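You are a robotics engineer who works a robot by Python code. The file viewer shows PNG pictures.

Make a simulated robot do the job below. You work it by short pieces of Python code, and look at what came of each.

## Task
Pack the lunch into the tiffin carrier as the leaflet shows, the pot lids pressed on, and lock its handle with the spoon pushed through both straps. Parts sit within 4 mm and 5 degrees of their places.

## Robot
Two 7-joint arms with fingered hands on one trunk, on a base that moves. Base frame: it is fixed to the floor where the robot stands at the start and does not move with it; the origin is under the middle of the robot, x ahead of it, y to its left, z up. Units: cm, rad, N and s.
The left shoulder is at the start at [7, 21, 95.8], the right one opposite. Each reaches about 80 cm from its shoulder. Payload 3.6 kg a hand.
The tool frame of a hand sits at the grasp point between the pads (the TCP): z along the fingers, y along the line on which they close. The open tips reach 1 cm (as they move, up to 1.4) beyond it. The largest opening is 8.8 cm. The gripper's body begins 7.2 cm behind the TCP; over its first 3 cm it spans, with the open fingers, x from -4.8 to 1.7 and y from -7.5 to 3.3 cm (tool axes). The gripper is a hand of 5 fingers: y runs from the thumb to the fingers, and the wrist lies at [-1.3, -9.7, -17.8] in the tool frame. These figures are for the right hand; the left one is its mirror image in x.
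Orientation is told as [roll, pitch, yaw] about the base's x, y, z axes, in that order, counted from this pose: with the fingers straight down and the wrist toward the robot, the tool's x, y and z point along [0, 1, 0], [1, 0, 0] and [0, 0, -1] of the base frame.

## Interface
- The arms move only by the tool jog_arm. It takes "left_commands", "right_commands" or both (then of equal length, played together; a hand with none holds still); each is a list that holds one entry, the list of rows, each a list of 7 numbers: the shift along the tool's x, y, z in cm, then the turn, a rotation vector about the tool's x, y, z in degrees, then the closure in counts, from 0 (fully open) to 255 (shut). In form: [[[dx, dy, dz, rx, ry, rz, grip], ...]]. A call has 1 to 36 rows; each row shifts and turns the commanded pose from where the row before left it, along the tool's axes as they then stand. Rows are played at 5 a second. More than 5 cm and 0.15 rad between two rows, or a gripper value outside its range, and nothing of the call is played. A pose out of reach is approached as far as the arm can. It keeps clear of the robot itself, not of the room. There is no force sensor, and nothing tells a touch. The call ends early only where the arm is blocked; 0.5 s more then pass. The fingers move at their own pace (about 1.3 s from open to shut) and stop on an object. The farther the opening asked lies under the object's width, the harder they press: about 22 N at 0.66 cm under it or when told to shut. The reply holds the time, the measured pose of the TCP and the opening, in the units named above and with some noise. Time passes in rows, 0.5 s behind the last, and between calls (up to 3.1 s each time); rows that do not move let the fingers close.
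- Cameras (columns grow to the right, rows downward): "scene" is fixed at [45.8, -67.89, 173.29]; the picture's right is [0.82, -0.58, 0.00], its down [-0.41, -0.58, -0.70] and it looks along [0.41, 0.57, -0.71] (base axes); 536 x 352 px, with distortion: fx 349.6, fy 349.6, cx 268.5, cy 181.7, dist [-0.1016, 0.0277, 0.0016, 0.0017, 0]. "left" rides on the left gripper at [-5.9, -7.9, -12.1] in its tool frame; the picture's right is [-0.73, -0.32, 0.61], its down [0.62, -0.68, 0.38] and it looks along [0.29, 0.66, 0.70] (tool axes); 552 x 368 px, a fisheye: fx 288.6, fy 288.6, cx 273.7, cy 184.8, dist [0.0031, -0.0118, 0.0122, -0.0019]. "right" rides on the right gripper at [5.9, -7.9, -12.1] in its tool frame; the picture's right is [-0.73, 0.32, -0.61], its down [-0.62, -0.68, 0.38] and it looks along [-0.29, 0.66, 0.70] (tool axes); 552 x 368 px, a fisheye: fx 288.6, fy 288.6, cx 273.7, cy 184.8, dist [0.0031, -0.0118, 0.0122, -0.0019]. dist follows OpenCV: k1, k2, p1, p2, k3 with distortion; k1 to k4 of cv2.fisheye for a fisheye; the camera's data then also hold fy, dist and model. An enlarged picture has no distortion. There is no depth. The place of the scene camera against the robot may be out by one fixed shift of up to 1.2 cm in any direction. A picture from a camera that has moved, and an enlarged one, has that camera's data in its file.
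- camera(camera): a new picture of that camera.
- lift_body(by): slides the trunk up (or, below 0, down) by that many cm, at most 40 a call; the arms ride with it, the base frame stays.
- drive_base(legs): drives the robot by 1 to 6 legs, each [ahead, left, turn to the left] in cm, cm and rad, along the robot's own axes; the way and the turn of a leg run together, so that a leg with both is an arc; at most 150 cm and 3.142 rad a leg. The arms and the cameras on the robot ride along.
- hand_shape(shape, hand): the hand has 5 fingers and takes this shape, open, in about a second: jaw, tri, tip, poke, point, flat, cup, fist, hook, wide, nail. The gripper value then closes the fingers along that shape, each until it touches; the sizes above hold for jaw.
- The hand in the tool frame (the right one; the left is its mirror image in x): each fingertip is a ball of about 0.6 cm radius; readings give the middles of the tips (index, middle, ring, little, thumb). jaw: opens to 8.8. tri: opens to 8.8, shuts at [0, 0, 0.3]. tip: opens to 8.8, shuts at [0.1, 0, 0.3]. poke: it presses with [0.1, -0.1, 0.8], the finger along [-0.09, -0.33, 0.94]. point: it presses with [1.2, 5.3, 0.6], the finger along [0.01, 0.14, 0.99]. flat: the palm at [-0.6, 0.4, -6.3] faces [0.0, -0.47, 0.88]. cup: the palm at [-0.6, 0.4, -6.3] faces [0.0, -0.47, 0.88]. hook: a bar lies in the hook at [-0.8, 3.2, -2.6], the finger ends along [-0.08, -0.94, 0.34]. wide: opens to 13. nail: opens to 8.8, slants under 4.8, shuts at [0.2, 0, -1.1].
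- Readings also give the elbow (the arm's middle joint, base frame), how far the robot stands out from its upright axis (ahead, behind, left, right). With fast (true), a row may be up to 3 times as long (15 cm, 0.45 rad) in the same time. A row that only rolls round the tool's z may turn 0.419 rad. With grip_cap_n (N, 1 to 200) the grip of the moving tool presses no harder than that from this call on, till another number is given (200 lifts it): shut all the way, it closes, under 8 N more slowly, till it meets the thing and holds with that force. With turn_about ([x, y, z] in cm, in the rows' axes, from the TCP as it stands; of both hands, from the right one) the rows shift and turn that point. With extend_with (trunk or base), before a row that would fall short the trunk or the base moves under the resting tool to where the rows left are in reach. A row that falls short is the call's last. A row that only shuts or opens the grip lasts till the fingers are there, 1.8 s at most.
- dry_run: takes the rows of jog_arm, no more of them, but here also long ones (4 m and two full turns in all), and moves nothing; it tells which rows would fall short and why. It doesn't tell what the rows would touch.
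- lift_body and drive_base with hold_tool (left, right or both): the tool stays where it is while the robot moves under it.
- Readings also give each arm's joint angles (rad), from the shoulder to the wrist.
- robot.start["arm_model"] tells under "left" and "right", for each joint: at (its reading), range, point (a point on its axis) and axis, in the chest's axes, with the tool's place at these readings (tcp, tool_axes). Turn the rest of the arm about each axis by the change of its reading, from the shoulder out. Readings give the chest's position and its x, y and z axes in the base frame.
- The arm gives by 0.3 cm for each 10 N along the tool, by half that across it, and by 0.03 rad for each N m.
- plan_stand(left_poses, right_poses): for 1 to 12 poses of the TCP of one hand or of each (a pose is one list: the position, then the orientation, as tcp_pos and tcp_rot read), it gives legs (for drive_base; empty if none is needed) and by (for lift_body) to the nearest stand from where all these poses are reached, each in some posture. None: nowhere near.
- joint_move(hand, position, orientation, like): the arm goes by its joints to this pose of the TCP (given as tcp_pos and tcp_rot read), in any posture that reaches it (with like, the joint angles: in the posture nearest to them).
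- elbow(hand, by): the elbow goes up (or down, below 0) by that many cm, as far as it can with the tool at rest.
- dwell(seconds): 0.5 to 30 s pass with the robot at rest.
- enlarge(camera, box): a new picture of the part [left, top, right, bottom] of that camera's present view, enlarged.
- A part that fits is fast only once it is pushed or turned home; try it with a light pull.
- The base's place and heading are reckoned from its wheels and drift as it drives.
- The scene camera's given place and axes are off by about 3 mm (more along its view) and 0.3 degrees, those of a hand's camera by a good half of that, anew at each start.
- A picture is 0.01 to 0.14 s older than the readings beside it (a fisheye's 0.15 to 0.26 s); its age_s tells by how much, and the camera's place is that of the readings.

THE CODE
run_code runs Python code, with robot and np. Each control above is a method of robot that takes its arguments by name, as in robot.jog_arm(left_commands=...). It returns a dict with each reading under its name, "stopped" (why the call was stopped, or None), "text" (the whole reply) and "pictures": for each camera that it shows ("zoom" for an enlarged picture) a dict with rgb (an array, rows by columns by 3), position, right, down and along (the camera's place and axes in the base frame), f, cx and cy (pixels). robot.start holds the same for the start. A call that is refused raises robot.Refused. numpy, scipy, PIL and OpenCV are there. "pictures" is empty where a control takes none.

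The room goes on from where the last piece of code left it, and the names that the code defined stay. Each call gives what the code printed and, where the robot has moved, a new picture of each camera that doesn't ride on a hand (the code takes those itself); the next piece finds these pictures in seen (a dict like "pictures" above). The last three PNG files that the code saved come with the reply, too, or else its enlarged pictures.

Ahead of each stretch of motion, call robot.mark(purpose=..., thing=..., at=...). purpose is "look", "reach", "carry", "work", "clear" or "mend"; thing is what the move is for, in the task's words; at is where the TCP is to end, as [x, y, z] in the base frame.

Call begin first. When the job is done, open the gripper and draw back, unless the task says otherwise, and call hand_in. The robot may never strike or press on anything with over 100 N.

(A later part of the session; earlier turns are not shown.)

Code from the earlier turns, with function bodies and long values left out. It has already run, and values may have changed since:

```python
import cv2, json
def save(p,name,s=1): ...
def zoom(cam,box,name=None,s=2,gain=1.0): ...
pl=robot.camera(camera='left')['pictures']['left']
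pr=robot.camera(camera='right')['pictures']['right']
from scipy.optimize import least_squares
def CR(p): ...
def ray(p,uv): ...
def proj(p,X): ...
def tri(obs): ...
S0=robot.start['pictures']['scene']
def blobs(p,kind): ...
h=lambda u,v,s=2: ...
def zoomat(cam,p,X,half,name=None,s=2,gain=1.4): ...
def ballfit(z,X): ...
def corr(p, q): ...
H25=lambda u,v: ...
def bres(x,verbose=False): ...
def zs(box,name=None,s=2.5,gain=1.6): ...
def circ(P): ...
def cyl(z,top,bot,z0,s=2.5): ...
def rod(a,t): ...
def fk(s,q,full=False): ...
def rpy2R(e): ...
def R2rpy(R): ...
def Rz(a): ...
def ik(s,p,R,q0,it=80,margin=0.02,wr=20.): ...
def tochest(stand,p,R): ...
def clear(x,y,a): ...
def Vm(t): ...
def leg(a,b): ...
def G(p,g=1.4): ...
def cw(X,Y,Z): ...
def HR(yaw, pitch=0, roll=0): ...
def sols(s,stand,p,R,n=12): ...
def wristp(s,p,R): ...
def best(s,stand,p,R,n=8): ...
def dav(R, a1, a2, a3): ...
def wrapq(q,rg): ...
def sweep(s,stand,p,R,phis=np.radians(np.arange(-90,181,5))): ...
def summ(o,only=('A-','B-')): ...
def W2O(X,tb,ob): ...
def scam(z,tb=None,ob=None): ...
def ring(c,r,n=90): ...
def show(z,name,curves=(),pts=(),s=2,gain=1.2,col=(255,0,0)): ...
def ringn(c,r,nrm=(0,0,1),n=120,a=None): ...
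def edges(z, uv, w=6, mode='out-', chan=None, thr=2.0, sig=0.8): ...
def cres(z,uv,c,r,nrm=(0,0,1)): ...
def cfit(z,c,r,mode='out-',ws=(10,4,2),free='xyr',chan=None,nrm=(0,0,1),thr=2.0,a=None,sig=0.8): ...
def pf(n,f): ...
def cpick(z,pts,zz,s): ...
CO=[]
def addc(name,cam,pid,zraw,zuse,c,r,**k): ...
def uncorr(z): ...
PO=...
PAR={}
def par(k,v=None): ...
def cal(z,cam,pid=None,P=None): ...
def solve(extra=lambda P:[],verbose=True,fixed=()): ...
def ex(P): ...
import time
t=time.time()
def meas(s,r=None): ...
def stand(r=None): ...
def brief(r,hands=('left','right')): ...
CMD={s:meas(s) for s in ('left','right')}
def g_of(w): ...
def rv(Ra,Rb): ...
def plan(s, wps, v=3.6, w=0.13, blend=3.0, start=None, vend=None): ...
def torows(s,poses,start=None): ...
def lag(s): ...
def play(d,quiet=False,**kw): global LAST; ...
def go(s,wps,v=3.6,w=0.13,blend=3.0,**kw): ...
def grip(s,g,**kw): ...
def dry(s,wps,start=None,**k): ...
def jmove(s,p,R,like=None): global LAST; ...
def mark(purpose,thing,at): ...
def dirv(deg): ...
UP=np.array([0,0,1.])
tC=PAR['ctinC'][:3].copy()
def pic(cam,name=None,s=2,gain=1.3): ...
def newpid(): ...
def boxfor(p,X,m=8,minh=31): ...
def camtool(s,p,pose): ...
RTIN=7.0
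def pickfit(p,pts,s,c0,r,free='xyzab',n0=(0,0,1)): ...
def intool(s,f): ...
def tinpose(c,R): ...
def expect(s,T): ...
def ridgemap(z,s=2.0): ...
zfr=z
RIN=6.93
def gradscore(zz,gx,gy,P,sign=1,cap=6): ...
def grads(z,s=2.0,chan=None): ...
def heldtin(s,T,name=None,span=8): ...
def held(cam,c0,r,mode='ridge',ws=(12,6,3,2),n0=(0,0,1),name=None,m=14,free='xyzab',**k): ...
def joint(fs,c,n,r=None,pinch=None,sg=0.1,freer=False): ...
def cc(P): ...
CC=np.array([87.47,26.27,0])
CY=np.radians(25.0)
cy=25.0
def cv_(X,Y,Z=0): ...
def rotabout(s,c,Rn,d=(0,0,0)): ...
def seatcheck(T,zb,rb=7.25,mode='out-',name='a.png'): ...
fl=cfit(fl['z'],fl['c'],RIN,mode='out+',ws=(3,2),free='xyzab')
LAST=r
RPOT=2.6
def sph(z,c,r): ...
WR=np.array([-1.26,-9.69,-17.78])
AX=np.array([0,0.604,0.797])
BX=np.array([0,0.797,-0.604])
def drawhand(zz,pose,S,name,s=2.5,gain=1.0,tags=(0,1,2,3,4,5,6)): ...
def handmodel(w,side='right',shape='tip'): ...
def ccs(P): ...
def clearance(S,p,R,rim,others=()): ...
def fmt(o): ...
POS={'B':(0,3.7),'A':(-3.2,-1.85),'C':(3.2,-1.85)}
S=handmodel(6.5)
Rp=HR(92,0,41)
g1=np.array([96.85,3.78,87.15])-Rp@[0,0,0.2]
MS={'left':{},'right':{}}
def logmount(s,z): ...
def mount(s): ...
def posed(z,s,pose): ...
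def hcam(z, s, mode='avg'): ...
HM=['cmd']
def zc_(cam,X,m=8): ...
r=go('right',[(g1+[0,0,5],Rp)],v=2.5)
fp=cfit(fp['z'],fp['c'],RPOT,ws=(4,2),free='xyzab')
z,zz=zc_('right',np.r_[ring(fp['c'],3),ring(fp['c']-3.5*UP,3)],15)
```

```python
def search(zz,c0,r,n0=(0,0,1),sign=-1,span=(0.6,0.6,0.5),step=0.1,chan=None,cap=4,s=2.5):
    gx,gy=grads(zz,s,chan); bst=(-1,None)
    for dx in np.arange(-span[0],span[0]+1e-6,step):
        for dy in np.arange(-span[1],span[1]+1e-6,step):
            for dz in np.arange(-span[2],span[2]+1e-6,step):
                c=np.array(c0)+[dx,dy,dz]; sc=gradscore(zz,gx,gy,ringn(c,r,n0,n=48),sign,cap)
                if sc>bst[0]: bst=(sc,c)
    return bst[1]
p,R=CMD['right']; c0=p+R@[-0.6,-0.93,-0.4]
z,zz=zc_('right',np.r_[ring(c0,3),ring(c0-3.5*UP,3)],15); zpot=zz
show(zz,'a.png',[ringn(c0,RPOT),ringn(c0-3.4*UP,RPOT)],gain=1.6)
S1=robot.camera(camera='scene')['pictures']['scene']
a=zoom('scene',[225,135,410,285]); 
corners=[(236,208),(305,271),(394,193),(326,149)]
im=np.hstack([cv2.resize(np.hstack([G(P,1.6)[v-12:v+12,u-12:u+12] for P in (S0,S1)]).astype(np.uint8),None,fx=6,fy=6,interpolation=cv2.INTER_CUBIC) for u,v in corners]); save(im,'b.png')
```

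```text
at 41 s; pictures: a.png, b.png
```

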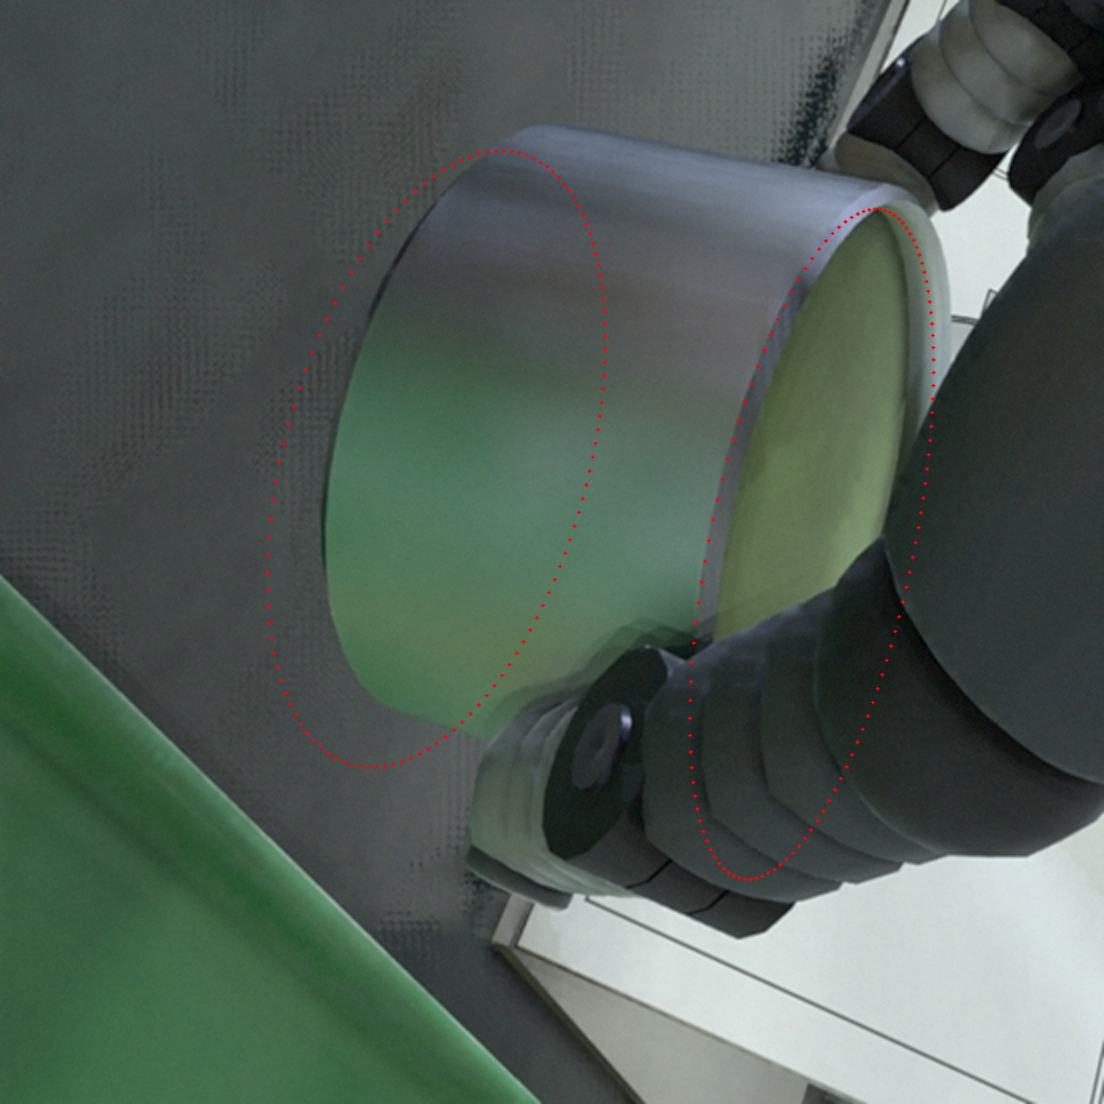

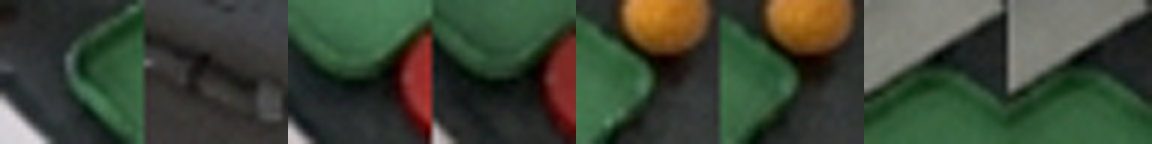

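```python
def cylfit(zz,top,bot,c0,r,h0,s=2,fixh=False,n0=(0,0,1),rb=None):
    top=np.array([h(*q,s) for q in top]) if s else top; bot=np.array([h(*q,s) for q in bot]) if s else bot
    def F(x):
        n=np.array([x[3],x[4],1]); n=n/np.linalg.norm(n)
        return np.r_[cres(zz,top,x[:3],r,n),cres(zz,bot,x[:3]-x[5]*n,r if rb is None else rb,n),(x[5]-h0)*(100 if fixh else 0.5)]
    o=least_squares(F,[*c0,n0[0]/n0[2],n0[1]/n0[2],h0],loss='soft_l1'); x=o.x; n=np.array([x[3],x[4],1]); return dict(c=x[:3],n=n/np.linalg.norm(n),r=r,h=x[5],k=len(o.fun),e=o.fun.std())
fp=cylfit(zpot,[(885,184),(940,240),(951,340),(830,225),(770,320),(720,470),(693,630)],[(545,124),(470,165),(380,285),(335,430),(322,540),(340,650),(385,708)],c0,RPOT,3.2); pf('pot',fp); print(fp['h'],intool('right',fp))
show(zpot,'a.png',[ringn(fp['c'],RPOT,fp['n']),ringn(fp['c']-fp['h']*fp['n'],RPOT,fp['n'])],gain=1.6)
# tin 1 from the left and the scene camera
ft=held('left',CC+90.9*UP,RTIN,ws=(8,4,2),free='xyz',sig=1.2,name='b.png'); print(cc(ft['c']))
fts=held('scene',CC+90.9*UP,RTIN,ws=(6,3,2),free='xy',sig=1.0); print(cc(fts['c']))
```

```text
pot c [97.065, 3.257, 92.919] r 2.600 n [-0.006, -0.044] 15 0.48
3.1358590217332014 (array([-0.65, -0.53, -0.25]), array([-0.65, -0.04, -0.76]))
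held left c [87.58, 26.072, 90.358] r 7.000 n [0.0, 0.0] 103 0.25
[ 0.23  0.02 90.36]
held scene c [87.509, 26.035, 90.9] r 7.000 n [0.0, 0.0] 60 0.34
[ 0.23 -0.06 90.9 ]
at 41 s; pictures: a.png, b.png
```

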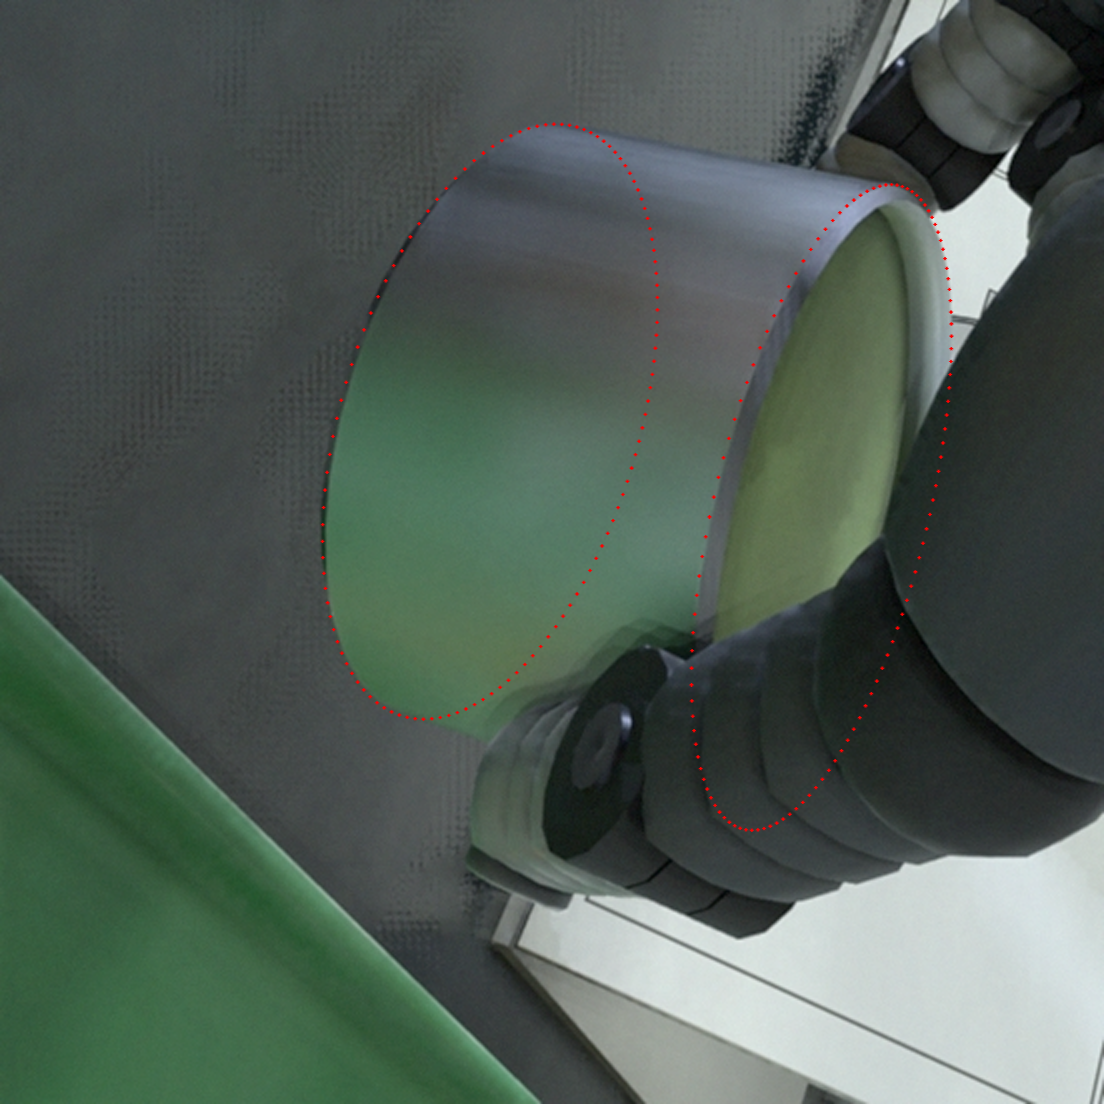

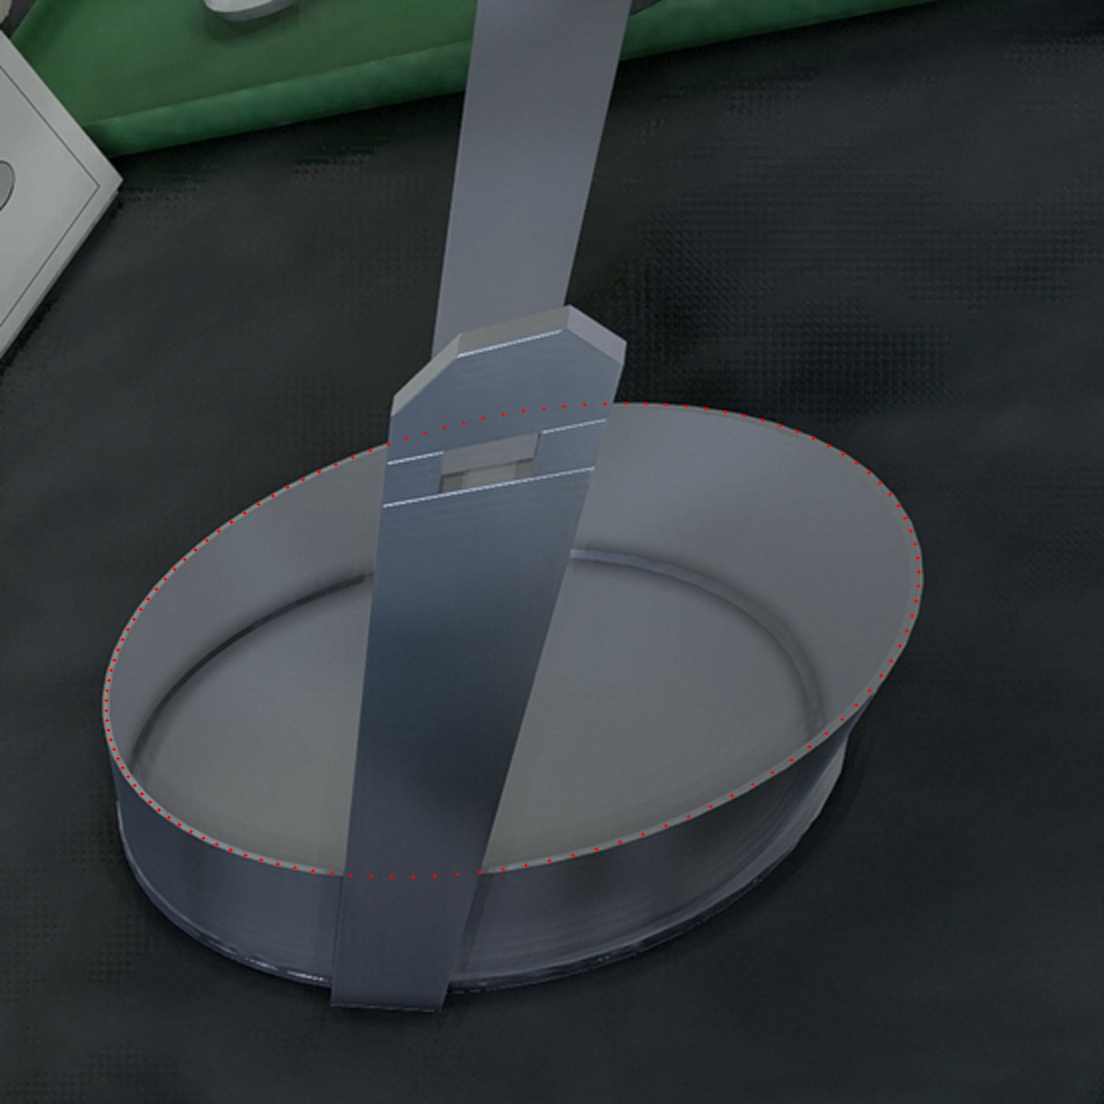

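```python
n_,cam_,pid_,zr,uv=[o for o in CO if o[0]=='tinC' and o[2]==2][0]
o=least_squares(lambda x:cres(zr,uv,x,RTIN),tC); c=o.x
for nm,pts in (('upper',[(760,232),(900,262),(540,290),(400,425),(302,680),(335,860)]),('lower',[(760,244),(900,272),(545,298),(408,430),(313,680),(345,855)]),('outer bottom',[(1098,600),(1050,790),(900,975),(760,1045),(640,1063),(480,1035)])):
    u=np.array([h(*q) for q in pts]); o=least_squares(lambda x:cres(zr,u,c-x[0]*UP,x[1]),[5,6.8]); print(nm,o.x,o.fun)
POT=intool('right',fp)
def objpose(T,c,R): return np.array(c)-R@T[0]
CC=np.array([87.52,26.14,0])
RB=HR(cy+78,-2,41); print(RB@POT[1])
tgt=objpose(POT,cw(0,3.75,88.6),RB)
def chk(s,poses,rim,others=(),shape='tip',w=None):
    S=handmodel(LAST[s+'_grip_width'] if w is None else w,s,shape); bst={}
    for p,R,g in poses:
        for k,v in clearance(S,p,R,rim,others).items():
            if k not in bst or v[0]<bst[k][0]: bst[k]=v
    print('clear:',fmt(bst),'floor %.2f'%bst['floor'][0])
W=[(cw(19,0,107),HR(97,0,41)),(cw(9,3,111),RB),(tgt+[0,0,21.5],RB),(tgt+[0,0,2.0],RB,None,2.6)]
P=plan('right',W,v=3.2,blend=[4,3,3]); chk('right',P,90.85,w=5.6); dry('right',W)
print(np.array([cc(p) for p,_,_ in P]))
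```

```text
upper [4.72 6.83] [-0.1   1.4   2.29 -0.54 -0.66 -2.29]
lower [4.87 6.7 ] [-0.75  1.94  2.72 -0.19 -0.94 -2.62]
outer bottom [5.14 7.08] [-0.64  0.63  1.34 -0.52 -1.93  1.18]
[-0.01 -0.01  1.  ]
clear: strap 1.94(4) wall 0.45(0) floor 4.59
dry: every row is in reach
right fingertips at the last pose, as now bent (base frame): [[90.2, 30.1, 89.7], [87.8, 27.5, 94.1], [88.5, 27.5, 95.5], [89.0, 27.5, 96.5], [91.5, 24.5, 89.9]]
[[ 23.8   -1.04  93.31]
 [ 23.06  -0.88  95.42]
 [ 22.06  -0.66  98.28]
 [ 21.05  -0.44 101.15]
 [ 20.01  -0.21 104.01]
 [ 18.34   0.22 106.51]
 [ 15.93   0.92 108.21]
 [ 13.21   1.74 109.32]
 [ 10.45   2.53 110.34]
 [  7.47   3.05 110.66]
 [  4.45   3.25 110.27]
 [  1.48   3.42 109.7 ]
 [ -0.38   3.52 107.78]
 [ -0.56   3.53 105.28]
 [ -0.56   3.53 102.81]
 [ -0.56   3.53 100.33]
 [ -0.56   3.53  97.85]
 [ -0.56   3.53  95.37]
 [ -0.56   3.53  92.89]
 [ -0.56   3.53  90.84]
 [ -0.56   3.53  89.96]]
at 41 s; pictures: scene
```

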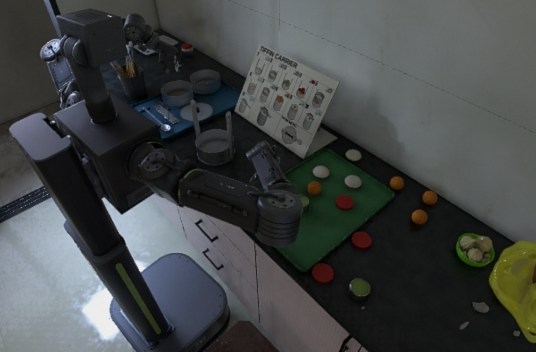

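```python
r=play({'right':P})
c0,n0=expect('right',POT)
z,zz=zc_('right',np.r_[ring(CC+90.85*UP,7.2),ring(c0-3.2*UP,3)],5); zR=zz
show(zz,'a.png',[ringn(c0,RPOT,n0),ringn(c0-3.14*n0,RPOT,n0),ring(CC+90.85*UP,7.0),ring(CC+85.9*UP,6.7)],gain=1.5)
z,zz=zc_('left',np.r_[ring(CC+90.85*UP,7.2),ring(c0-3.2*UP,3)],5); zL=zz
show(zz,'b.png',[ringn(c0,RPOT,n0),ringn(c0-3.14*n0,RPOT,n0),ring(CC+90.85*UP,7.0),ring(CC+85.9*UP,6.7)],gain=1.5)
z,zz=zc_('scene',np.r_[ring(CC+90.85*UP,10),ring(CC+106*UP,8)],5); zS=zz
show(zz,'c.png',[ringn(c0,RPOT,n0),ring(CC+90.85*UP,7.0)],gain=1.8)
```

```text
t 47.0 stopped None chest [48.33, 15.97, 113.79]
  right [90.56, 28.09, 89.9] [-41.1, 2.0, 103.1] w 4.66 q [1.63, 0.5, -1.97, 2.23, 0.43, -0.84, 0.4] elb [89.08, -10.05, 114.54]
  lag [ 0.08 -0.06 -0.06] [ 0.03 -0.14  0.08]
at 47 s; pictures: scene, a.png, b.png, c.png
```

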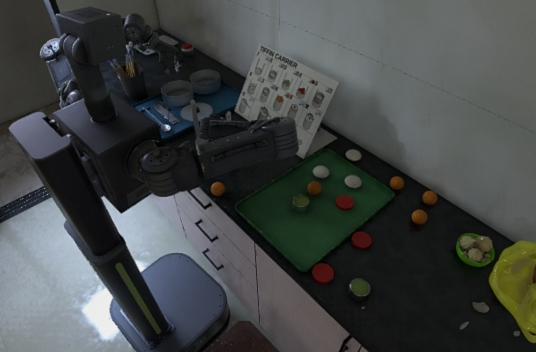

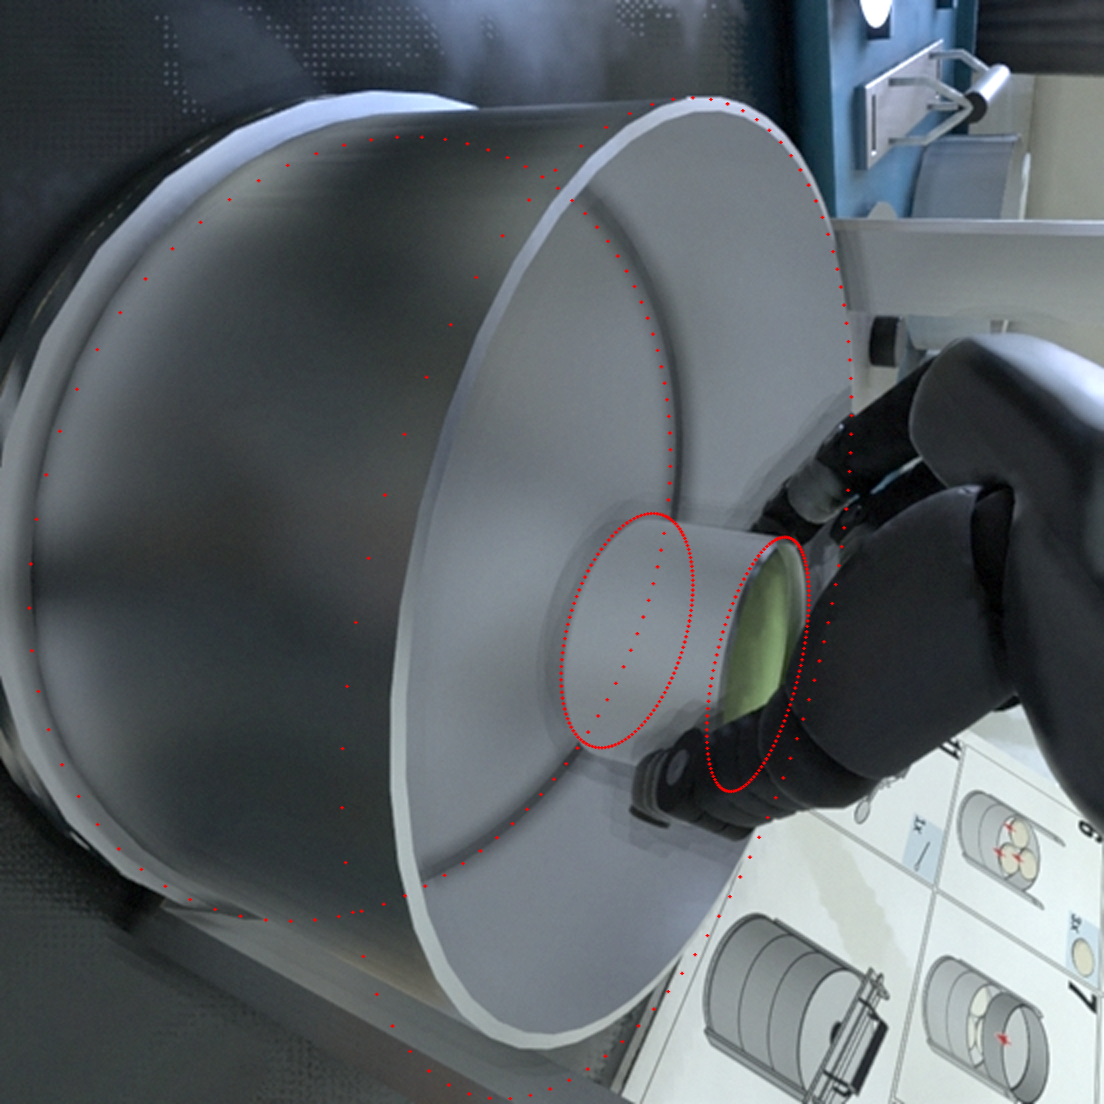

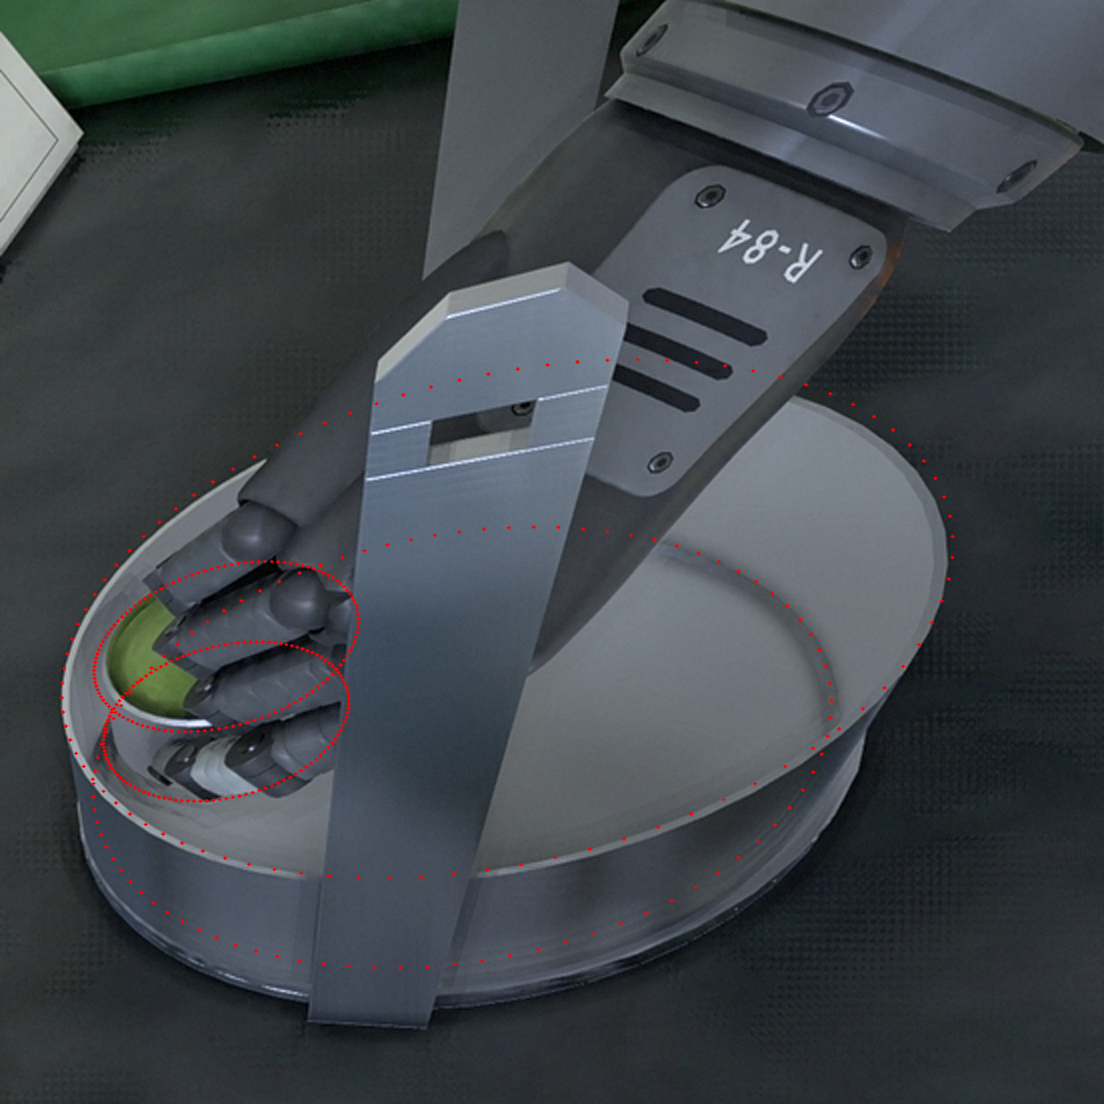

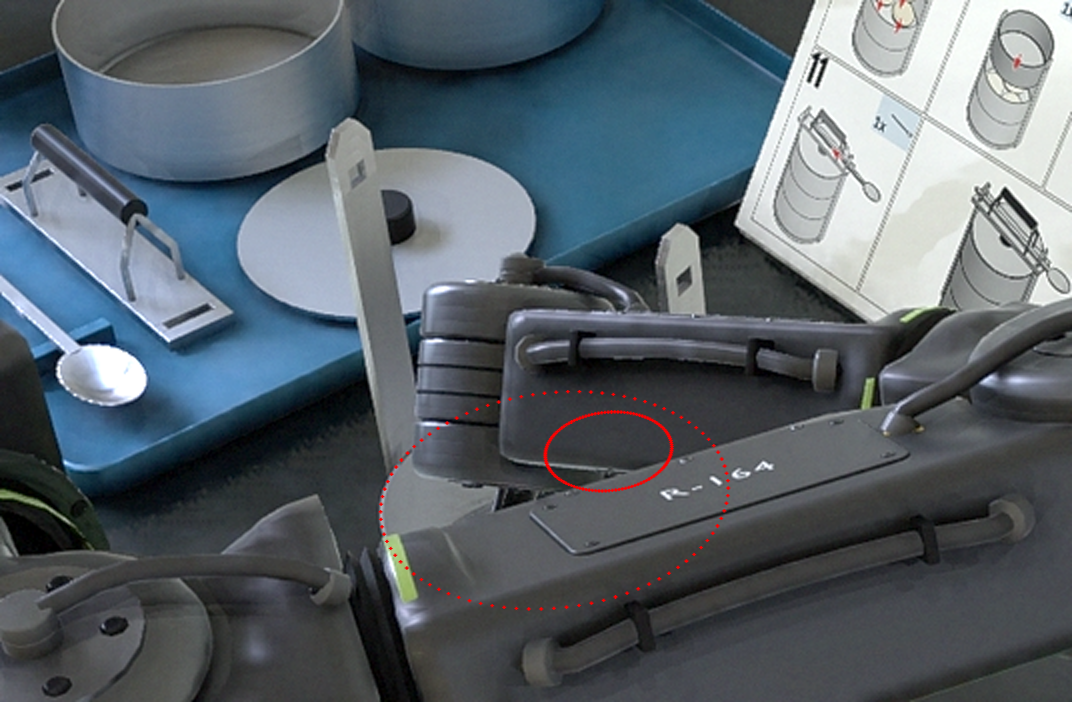

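```python
c_,n_=pickfit(zR,[(700,103),(620,140),(500,295),(430,500),(398,700),(415,900),(520,1041),(650,990),(800,160),(845,290)],2,CC+90.85*UP,RTIN,free='xyz'); print(cc(c_))
f=cfit(zR,c_,RIN,mode='out+',ws=(8,4,2),free='xyz',sig=1.0); pf('in',f); print(cc(f['c']))
f2=cfit(zR,f['c'],7.07,mode='out-',ws=(3,2),free='r',sig=1.0); pf('out',f2)
f3=cfit(zR,f['c'],RIN,mode='out+',ws=(3,2),free='xyzab',sig=1.0); pf('in free',f3)
u=np.array([h(*q) for q in [(590,195),(655,300),(683,440),(680,510),(575,755),(500,835),(425,882)]]); o=least_squares(lambda x:cres(zR,u,f['c']-x[0]*UP,x[1]),[5,6.8]); print('floor line',o.x,o.fun)
print('pot',cc(c0),camtool('right',zoom('right',[0,0,100,100]),CMD['right'])[0],mount('right')[0])
z,zz=zc_('right',np.r_[ring(c0,3),ring(c0-3.5*UP,3)],25)
show(zz,'a.png',[ringn(c0,RPOT,n0),ringn(c0-3.14*n0,RPOT,n0)],gain=1.5)
```

```text
[-0.49  0.34 90.76]
in c [87.644, 26.763, 90.725] r 6.930 n [0.0, 0.0] 71 0.36
[-0.51  0.38 90.72]
out c [87.644, 26.763, 90.725] r 7.088 n [0.0, 0.0] 75 0.38
in free c [87.636, 26.749, 90.713] r 6.930 n [0.004, 0.004] 73 0.19
floor line [4.92 6.92] [-0.92 -1.13  0.44  1.11 -0.96  0.32  1.26]
pot [ 0.    3.75 90.6 ] [  5.88  -8.19 -11.92] [  5.89  -7.98 -12.1 ]
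at 47 s; pictures: a.png
```

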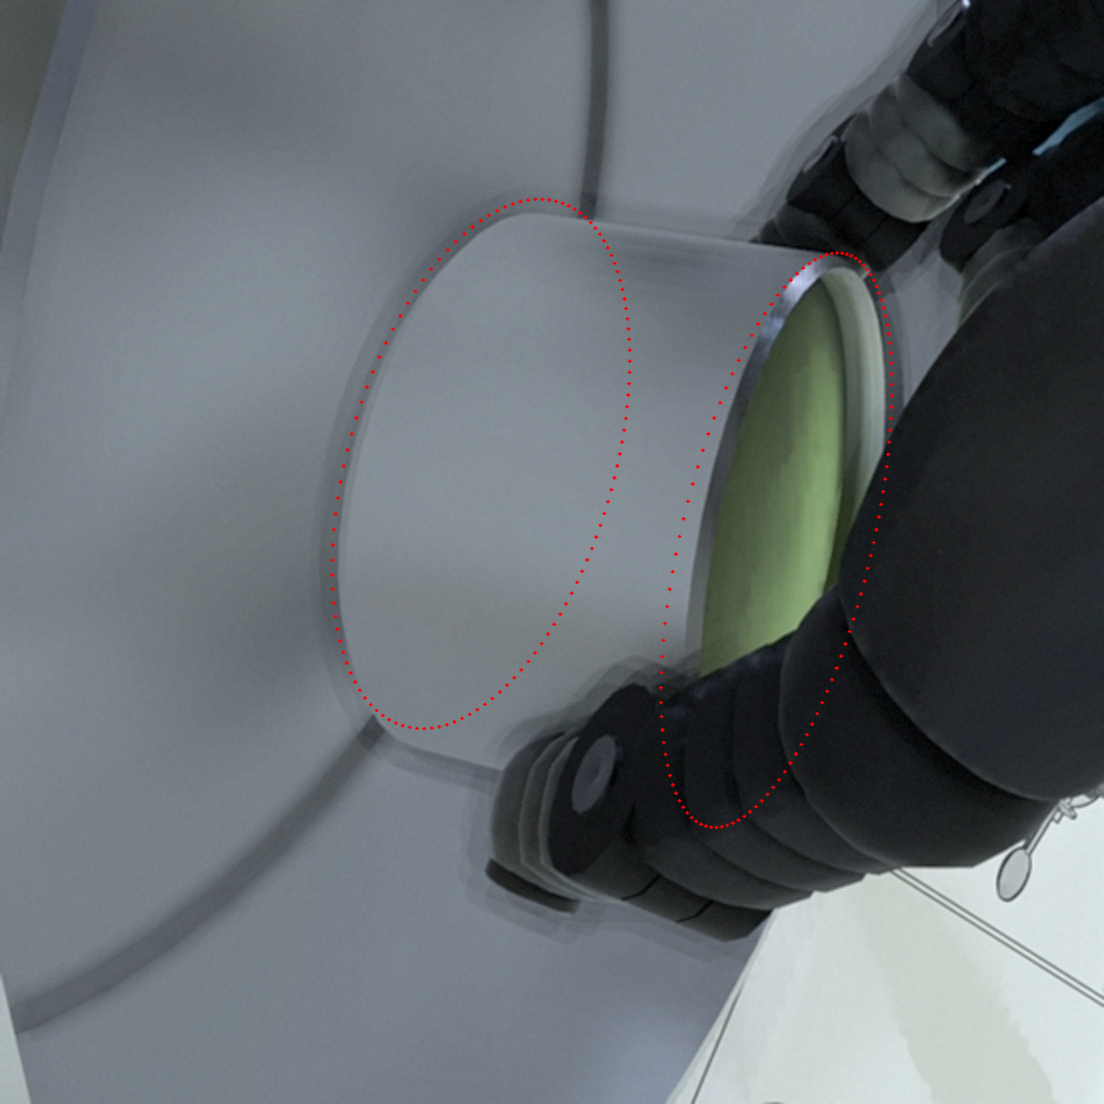

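```python
DR={}
def addco(name,cam,pid,z,uv,dr=0.): CO.append((name,cam,pid,z,uv)); DR[len(CO)-1]=dr
def solve(extra=lambda P:[],verbose=True,fixed=(),nfev=12):
    for n,cam,pid,*_ in PO+CO:
        if cam!='scene': par('n%s%s'%(cam,pid),np.zeros(6))
    for n in set(o[0] for o in PO):
        if 'p'+n not in PAR: par('p'+n,tri([(cal(z,cam,pid),uv) for m,cam,pid,z,uv,sg in PO if m==n])[0])
    keys=[k for k in PAR if k not in fixed]; sz=np.cumsum([0]+[len(PAR[k]) for k in keys])
    # rays in camera axes, once
    def camrays(z,uv): return ray(z,uv).reshape(-1,3)@CR(z).T
    po=[(n,cam,pid,z,camrays(z,uv)[0],sg) for n,cam,pid,z,uv,sg in PO]
    co=[(n,cam,pid,z,camrays(z,uv[::max(1,len(uv)//16)]),DR.get(i,0.)) for i,(n,cam,pid,z,uv) in enumerate(CO)]
    def un(x):
        P=dict(PAR); P.update({k:x[sz[i]:sz[i+1]] for i,k in enumerate(keys)}); return P
    def f(x,vb=False):
        P=un(x); r=[]; C={}
        def cp(z,cam,pid):
            k=(cam,pid)
            if k not in C: o=cal(z,cam,pid,P); C[k]=(o['position'],CR(o))
            return C[k]
        for n,cam,pid,z,d,sg in po:
            o,M=cp(z,cam,pid); v=M@(P['p'+n]-o); e=(v/np.linalg.norm(v)-d)/sg; r.append(e)
            if vb and np.abs(e).max()>3: print('  pt',n,cam,pid,e)
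        for n,cam,pid,z,d,dr in co:
            o,M=cp(z,cam,pid); c=P['c'+n]; D=d@M; Pp=o+D*((c[2]-o[2])/D[:,2])[:,None]; u=Pp-c[:3]; u/=np.linalg.norm(u,axis=1)[:,None]
            v=c[:3]+(c[3]+dr)*u-o; n_=np.cross(np.c_[-u[:,1],u[:,0],0*u[:,0]],D); n_/=np.linalg.norm(n_,axis=1)[:,None]; L=np.linalg.norm(v,axis=1)
            e=(n_*v).sum(1)/np.maximum(L*0.0004,0.02); r.append(e)
            if vb and np.abs(e).mean()>1: print('  circ',n,cam,pid,np.abs(e).mean().round(2))
        r+=[P['scene'][:3]/0.9,P['scene'][3:]/0.005]
        for k in P:
            if k[0]=='m': r+=[P[k][:3]/0.2,P[k][3:]/0.003]
            if k[0]=='n': r+=[P[k][:3]/0.11,P[k][3:]/0.0018]
        r.append(np.array(extra(P),float)); return np.concatenate(r)
    o=least_squares(f,np.concatenate([PAR[k] for k in keys]),loss='soft_l1',x_scale='jac',max_nfev=nfev)
    PAR.update(un(o.x)); f(o.x,verbose); print('cost',o.cost,len(o.fun))
PO[:]=[o for o in PO if not (o[0] in('topL','topR') and o[1]=='scene') and o[0]!='stool' and not o[0].startswith('screw')]
for k in ('pstool','pscrew1','pscrew2','pscrew3'): PAR.pop(k,None)
pfr=[o for o in CO if o[0]=='base' and o[3] is zfr][0][2]
PO+=[('topR','left',pfr,zfr,np.array(h(707,151,2.4)),0.001),('topL','left',pfr,zfr,np.array(h(40,648,2.4)),0.002)]
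par('ctin1',[87.5,26.15,90.8,6.94])
pR1=newpid(); addco('tin1','right',pR1,posed(zR,'right',CMD['right']),f['uv'],-0.075); addco('tin1','right',pR1,posed(zR,'right',CMD['right']),f2['uv'],0.075)
pPK=newpid(); zpk=posed(ft['z'],'left',CMD['left']); addco('tin1','left',pPK,zpk,ft['uv'])
PO+=[('topL','left',pPK,zpk,np.array(h(512,332)),0.0015),('leafR','left',pPK,zpk,np.array(h(122,180)),0.002)]
addco('tin1','scene',0,fts['raw'],fts['uv'])
addco('tin1','left',newpid(),fl['raw'],fl['uv'],-0.075)
def ex(P):
    r=[(P['pb%d'%j][2]-P['pb0'][2])/0.03 for j in (2,3,4)]+[(P['ptopL'][2]-P['ptopR'][2])/0.05]
    r+=[(P['ctin'+k][i]-P['ctinA'][i])/0.01 for k in 'BC' for i in (2,3)]+[(P[k][2]-P['pplRB'][2])/0.03 for k in ('pplRF','pplLF')]
    r+=[(P['ctin1'][3]-P['ctinA'][3])/0.01]+list((P['ctin1'][:2]-P['cbase'][:2])/0.15)+list(((P['ptopL']+P['ptopR'])[:2]/2-P['cbase'][:2])/0.05)
    return r
t=time.time(); solve(ex); print(time.time()-t)
def dump(pre='smnTc'):
    for k in PAR:
        if k[0] in pre:
            if k[0] in 'smnT': print(k,PAR[k][:3].round(3).tolist(),np.degrees(PAR[k][3:]))
            else: print(k,PAR[k].round(3).tolist())
dump(); print(PAR['ptopL'],PAR['ptopR'],PAR['pb0'],PAR['pb3'],PAR['pleafR'])
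```

```text
Traceback (most recent call last):
  File "code56", line 46, in <module>
    addco('tin1','left',newpid(),fl['raw'],fl['uv'],-0.075)
                                 ~~^^^^^^^
KeyError: 'raw'
at 47 s; pictures: none, as the robot has not moved
```

```python
def uncal(zz,cam):
    o=dict(zz); C=CR(zz).T; m=PAR['m'+cam]; return corr(o,-np.r_[C@m[:3],C@m[3:]])
addco('tin1','left',newpid(),uncal(cfit.__globals__['zl2'],'left') if False else zpk,ft['uv']) if False else None
def ex(P):
    r=[(P['pb%d'%j][2]-P['pb0'][2])/0.03 for j in (2,3,4)]+[(P['ptopL'][2]-P['ptopR'][2])/0.05]
    r+=[(P['ctin'+k][i]-P['ctinA'][i])/0.01 for k in 'BC' for i in (2,3)]+[(P[k][2]-P['pplRB'][2])/0.03 for k in ('pplRF','pplLF')]
    r+=[(P['ctin1'][3]-P['ctinA'][3])/0.01]+list((P['ctin1'][:2]-P['cbase'][:2])/0.15)+list(((P['ptopL']+P['ptopR'])[:2]/2-P['cbase'][:2])/0.05)
    return r
t=time.time(); solve(ex); print(time.time()-t)
def dump(pre='smnTc'):
    for k in PAR:
        if k[0] in pre:
            if k[0] in 'smnT': print(k,PAR[k][:3].round(3).tolist(),np.degrees(PAR[k][3:]))
            else: print(k,PAR[k].round(3).tolist())
dump(); print(PAR['ptopL'],PAR['ptopR'],PAR['pb0'],PAR['pb3'],PAR['pleafR'])
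```

```text
pt topR left 4 [ 3.17  1.6  -1.46]
  pt topL left 6 [-1.63  2.24  3.36]
cost 77.77469475015747 616
7.85901665687561
scene [0.218, 0.268, -2.08] [0.16 0.3  0.05]
mleft [0.047, -0.052, 0.349] [ 0.02  0.03 -0.06]
mright [-0.014, -0.007, -0.029] [-0.01  0.07 -0.04]
T0 [-0.055, -0.325, -0.012] []
ctinA [92.199, 69.537, 90.891, 6.941]
ctinB [107.395, 71.013, 90.891, 6.946]
ctinC [108.823, 55.621, 90.892, 6.95]
clid [93.666, 54.195, 85.938, 7.011]
cbase [87.458, 26.208, 85.476, 7.226]
cpot1 [96.824, 3.605, 87.983, 2.604]
nleft0 [0.007, -0.069, -0.15] [-0.04  0.02 -0.07]
nright0 [-0.096, -0.283, 0.068] [-0.19 -0.05 -0.07]
nleft1 [0.139, 0.089, -0.246] [0.   0.01 0.01]
nright1 [-0.004, 0.096, -0.019] [0.02 0.02 0.05]
ctin1 [87.501, 26.204, 90.768, 6.937]
nleft4 [-0.002, -0.034, -0.185] [-0.03 -0.01 -0.06]
nleft6 [0.017, -0.017, 0.08] [-0.14 -0.01  0.02]
nleft2 [-0.058, 0.099, -0.162] [-0.04  0.19  0.12]
nleft3 [-0.051, 0.041, -0.007] [0.01 0.01 0.16]
nright5 [-0.066, -0.462, -0.018] [ 0.03 -0.07 -0.01]
[ 84.24  32.88 105.85] [ 90.62  19.38 105.83] [77.74  7.69 86.75] [132.02 -36.94  86.74] [111.79   3.64  84.89]
at 47 s; pictures: none, as the robot has not moved
```

```python
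import scipy.optimize as so
_ls=so.least_squares
def gn(f,x0,loss=None,x_scale=None,max_nfev=8):
    x=np.array(x0,float)
    for it in range(max_nfev):
        r=f(x); J=np.array([(f(x+1e-5*e)-r)/1e-5 for e in np.eye(len(x))]).T; w=(1+(r/2)**2)**-0.25
        dx=np.linalg.lstsq(J*w[:,None],-r*w,rcond=None)[0]; x=x+dx
        if np.abs(dx).max()<2e-3: break
    class O: pass
    o=O(); o.x=x; o.fun=f(x); o.cost=0.5*(o.fun**2).sum(); return o
def solve2(*a,**k):
    global least_squares
    least_squares=gn
    try: solve(*a,**k)
    finally: least_squares=_ls
t=time.time(); solve2(ex,nfev=12); print(time.time()-t); dump(); print(PAR['ptopL'],PAR['ptopR'],PAR['pb0'],PAR['pb3'],PAR['pleafR'])
```

```text
cost 56.23071226601134 616
5.519312143325806
scene [0.037, 0.508, -1.562] [0.09 0.27 0.09]
mleft [-0.135, 0.099, 0.151] [ 0.09  0.14 -0.11]
mright [0.031, -0.054, -0.455] [-0.08  0.2  -0.14]
T0 [-0.14, -0.613, -0.014] []
ctinA [92.02, 69.492, 91.229, 6.936]
ctinB [107.202, 70.93, 91.23, 6.936]
ctinC [108.628, 55.557, 91.229, 6.939]
clid [93.468, 54.144, 86.274, 7.012]
cbase [87.207, 26.163, 85.811, 7.218]
cpot1 [96.563, 3.569, 88.329, 2.607]
nleft0 [0.016, 0.098, -0.044] [-0.06 -0.    0.02]
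nright0 [-0.017, -0.108, 0.12] [-0.11 -0.05 -0.02]
nleft1 [0.224, -0.008, -0.036] [ 0.04  0.16 -0.01]
nright1 [-0.01, 0.127, -0.036] [-0.01  0.07  0.04]
ctin1 [87.308, 26.329, 90.986, 6.936]
nleft4 [-0.058, -0.092, -0.053] [ 0.05 -0.07 -0.06]
nleft6 [0.006, -0.015, 0.067] [-0.16  0.03  0.02]
nleft2 [-0.059, 0.054, -0.091] [0.01 0.05 0.02]
nleft3 [-0.033, -0.01, 0.117] [ 0.05 -0.06  0.  ]
nright5 [-0.007, -0.044, -0.005] [ 0.03  0.02 -0.  ]
[ 84.02  32.91 106.12] [ 90.36  19.41 106.14] [77.46  7.66 87.13] [131.78 -37.09  87.14] [111.57   3.59  85.2 ]
at 47 s; pictures: none, as the robot has not moved
```

```python
CC=np.r_[PAR['cbase'][:2],0]; CY=np.radians(25.15); cy=25.15; ZC=85.17; RTIN=6.936; RIN=6.865; ROUT=7.01; RPOT=2.605
z,zz=zc_('right',np.r_[ring(c0,3),ring(c0-3.5*UP,3)],25); print(z['f'],z['cx'],z['cy'])
show(zz,'a.png',gain=1.5); zpot=zz
z,zR=zc_('right',np.r_[ring(CC+91*UP,7.2)],5)
f=cfit(zR,PAR['ctin1'][:3],RIN,mode='out+',ws=(8,4,2),free='xyz',sig=1.0); pf('tin',f); print(cc(f['c']))
```

```text
832.9 402.1 72.6
tin c [87.328, 26.384, 90.981] r 6.865 n [0.0, 0.0] 72 0.23
[-0.15  0.2  90.98]
at 47 s; pictures: a.png
```

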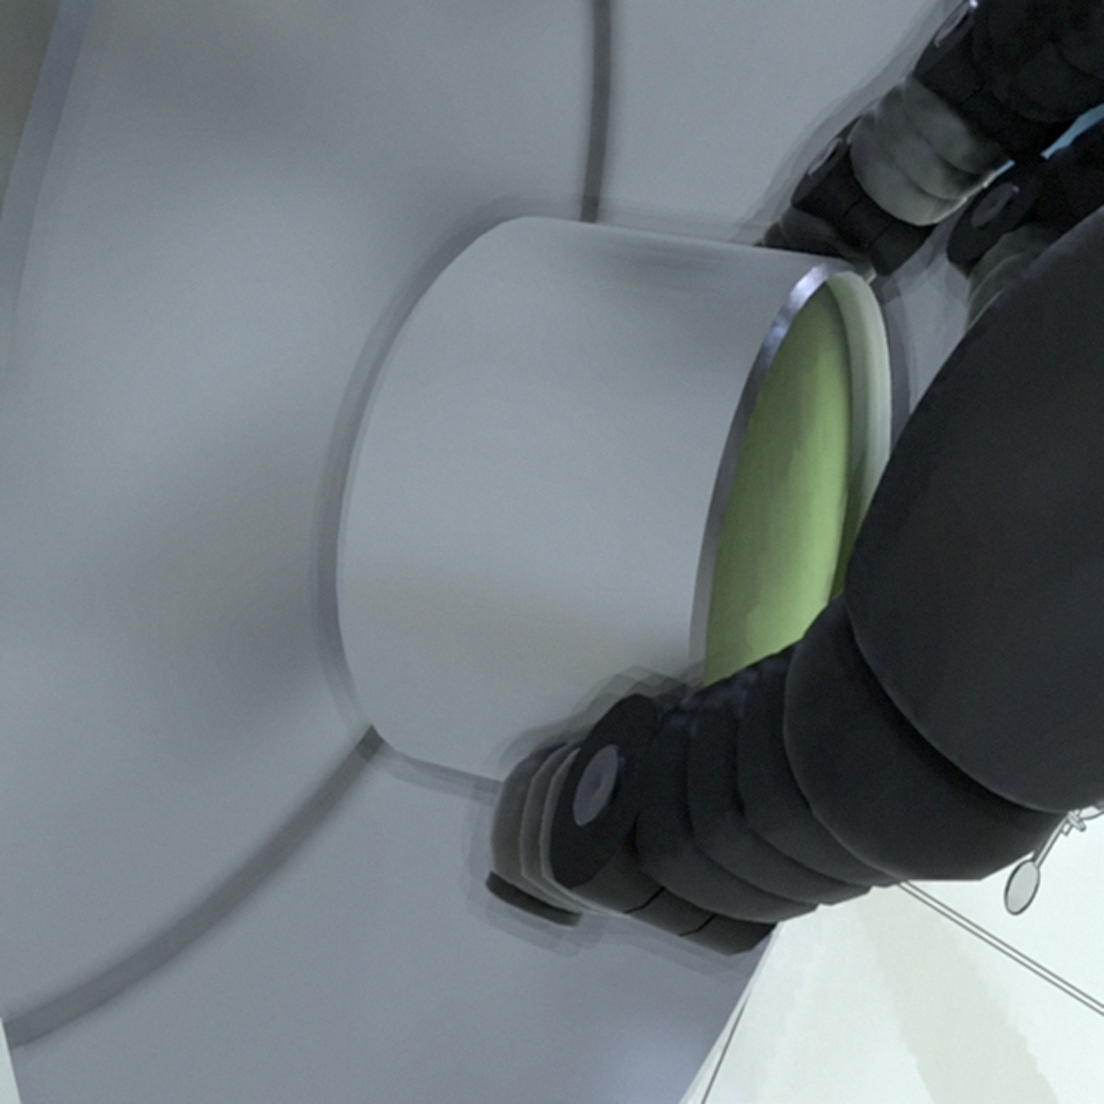

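```python
fp=cylfit(zpot,[(835,257),(875,295),(890,400),(780,305),(740,410),(706,540),(690,660)],[(525,217),(470,245),(400,335),(355,460),(337,590),(348,680),(385,738)],c0,RPOT,3.14); pf('pot',fp); POT=intool('right',fp); print(fp['h'],POT)
T1=f['c'].copy(); bot=fp['c']-3.14*fp['n']; print('top',cc(fp['c'])-cc(T1),'bottom',cc(bot)-cc(T1))
show(zpot,'a.png',[ringn(fp['c'],RPOT,fp['n']),ringn(bot,RPOT,fp['n'])],gain=1.5)
```

```text
pot c [90.814, 27.58, 90.823] r 2.605 n [-0.021, 0.049] 15 0.84
3.192039326502783 (array([-0.69, -0.65, -0.5 ]), array([-0.65,  0.02, -0.76]))
top [ 0.4   3.66 -0.16] bottom [ 0.57  3.66 -3.29]
at 47 s; pictures: a.png
```

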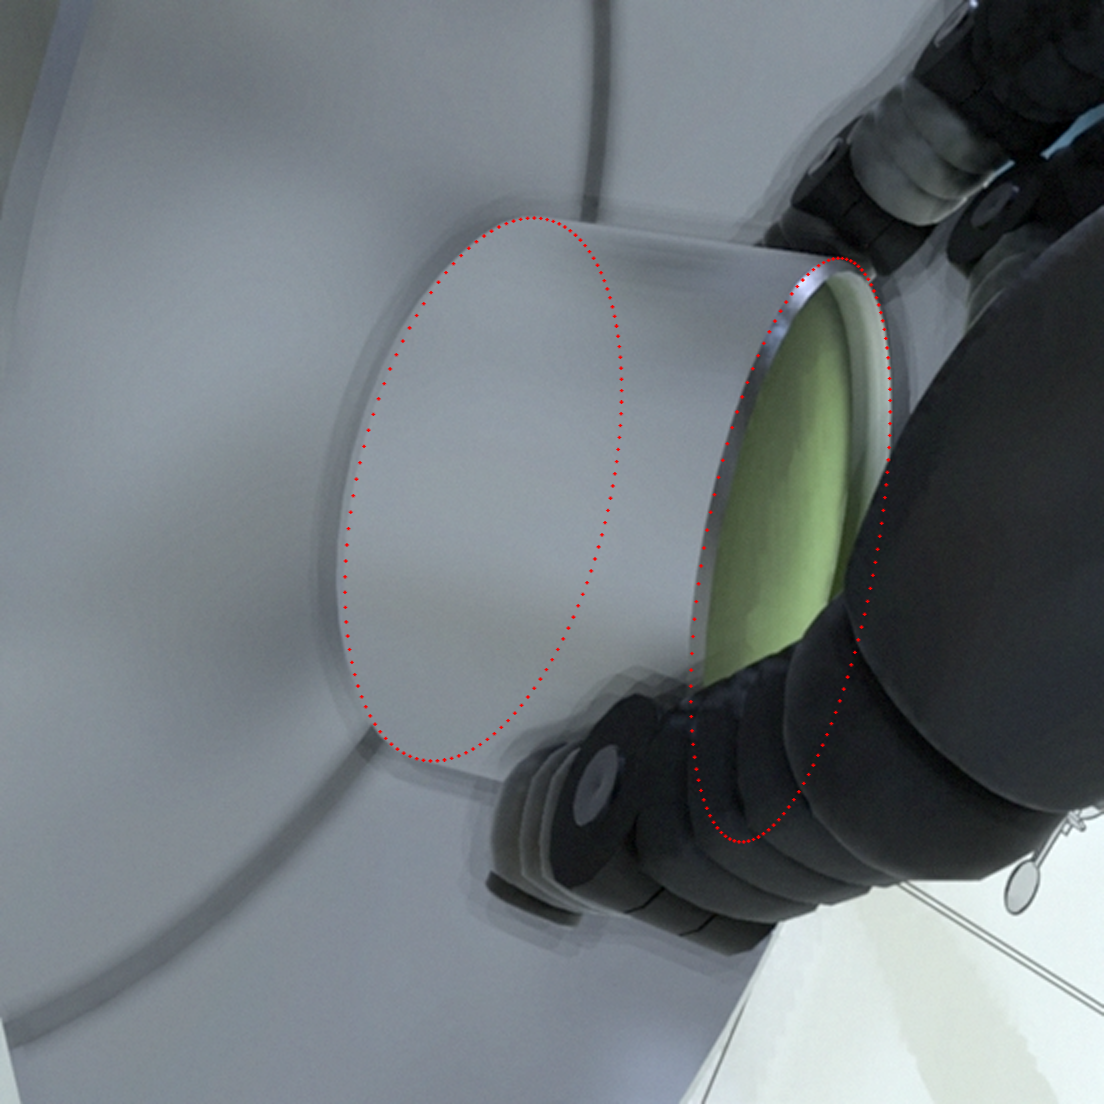

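```python
def bestpitch(T,yaw,roll):
    o=least_squares(lambda x:(HR(yaw,x[0],x[1])@T[1])[:2],[0,roll]); return o.x
pi_,ro_=bestpitch(POT,cy+78,41); print(pi_,ro_)
RB=HR(cy+78,pi_*0.8,41)
pt=objpose(POT,T1+cv_(0.08,3.72,-5.03+3.17),RB)
r=go('right',[(pt+[0,0,0.6],RB),(pt,RB)],v=0.9,blend=0.4)
z,zz=zc_('right',np.r_[ring(c0,3),ring(c0-5.5*UP,3)],25); c1,n1=expect('right',POT); show(zz,'a.png',[ringn(c1,RPOT,n1),ringn(c1-3.17*n1,RPOT,n1)],gain=1.5)
mark('clear','first pot',pt+[0,0,21])
p2=pt-0.6*RB[:,1]
r=play({'right':[(pt-0.1*RB[:,1],RB,g_of(6.1)),(pt-0.4*RB[:,1],RB,g_of(6.1)),(p2,RB,g_of(6.1))]}); print(r['right_fingertips'])
z,zz=zc_('right',np.r_[ring(c0,3),ring(c0-5.5*UP,3)],25); show(zz,'b.png',[ringn(c1,RPOT,n1),ringn(c1-3.17*n1,RPOT,n1)],gain=1.5)
```

```text
1.017485601427898 40.48416448758026
t 48.0 stopped None chest [48.38, 15.81, 114.17]
  right [90.43, 28.58, 88.39] [-41.3, -0.6, 103.1] w 4.63 q [1.55, 0.51, -1.97, 2.2, 0.31, -0.81, 0.44] elb [89.18, -10.12, 112.21]
  lag [0.04 0.08 0.1 ] [-0.18 -0.3  -0.08]
t 49.2 stopped None chest [48.42, 15.84, 114.15]
  right [90.6, 28.0, 88.36] [-41.0, -0.5, 103.0] w 6.61 q [1.55, 0.53, -1.98, 2.21, 0.31, -0.8, 0.44] elb [89.22, -10.8, 112.45]
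  lag [0.07 0.09 0.07] [-0.34 -0.1  -0.13]
[[0.01, 3.65, 0.31], [-0.69, -0.27, -4.29], [-2.18, -0.54, -4.94], [-3.06, -0.61, -5.53], [0.03, -4.21, 0.22]]
at 49 s; pictures: scene, a.png, b.png
```

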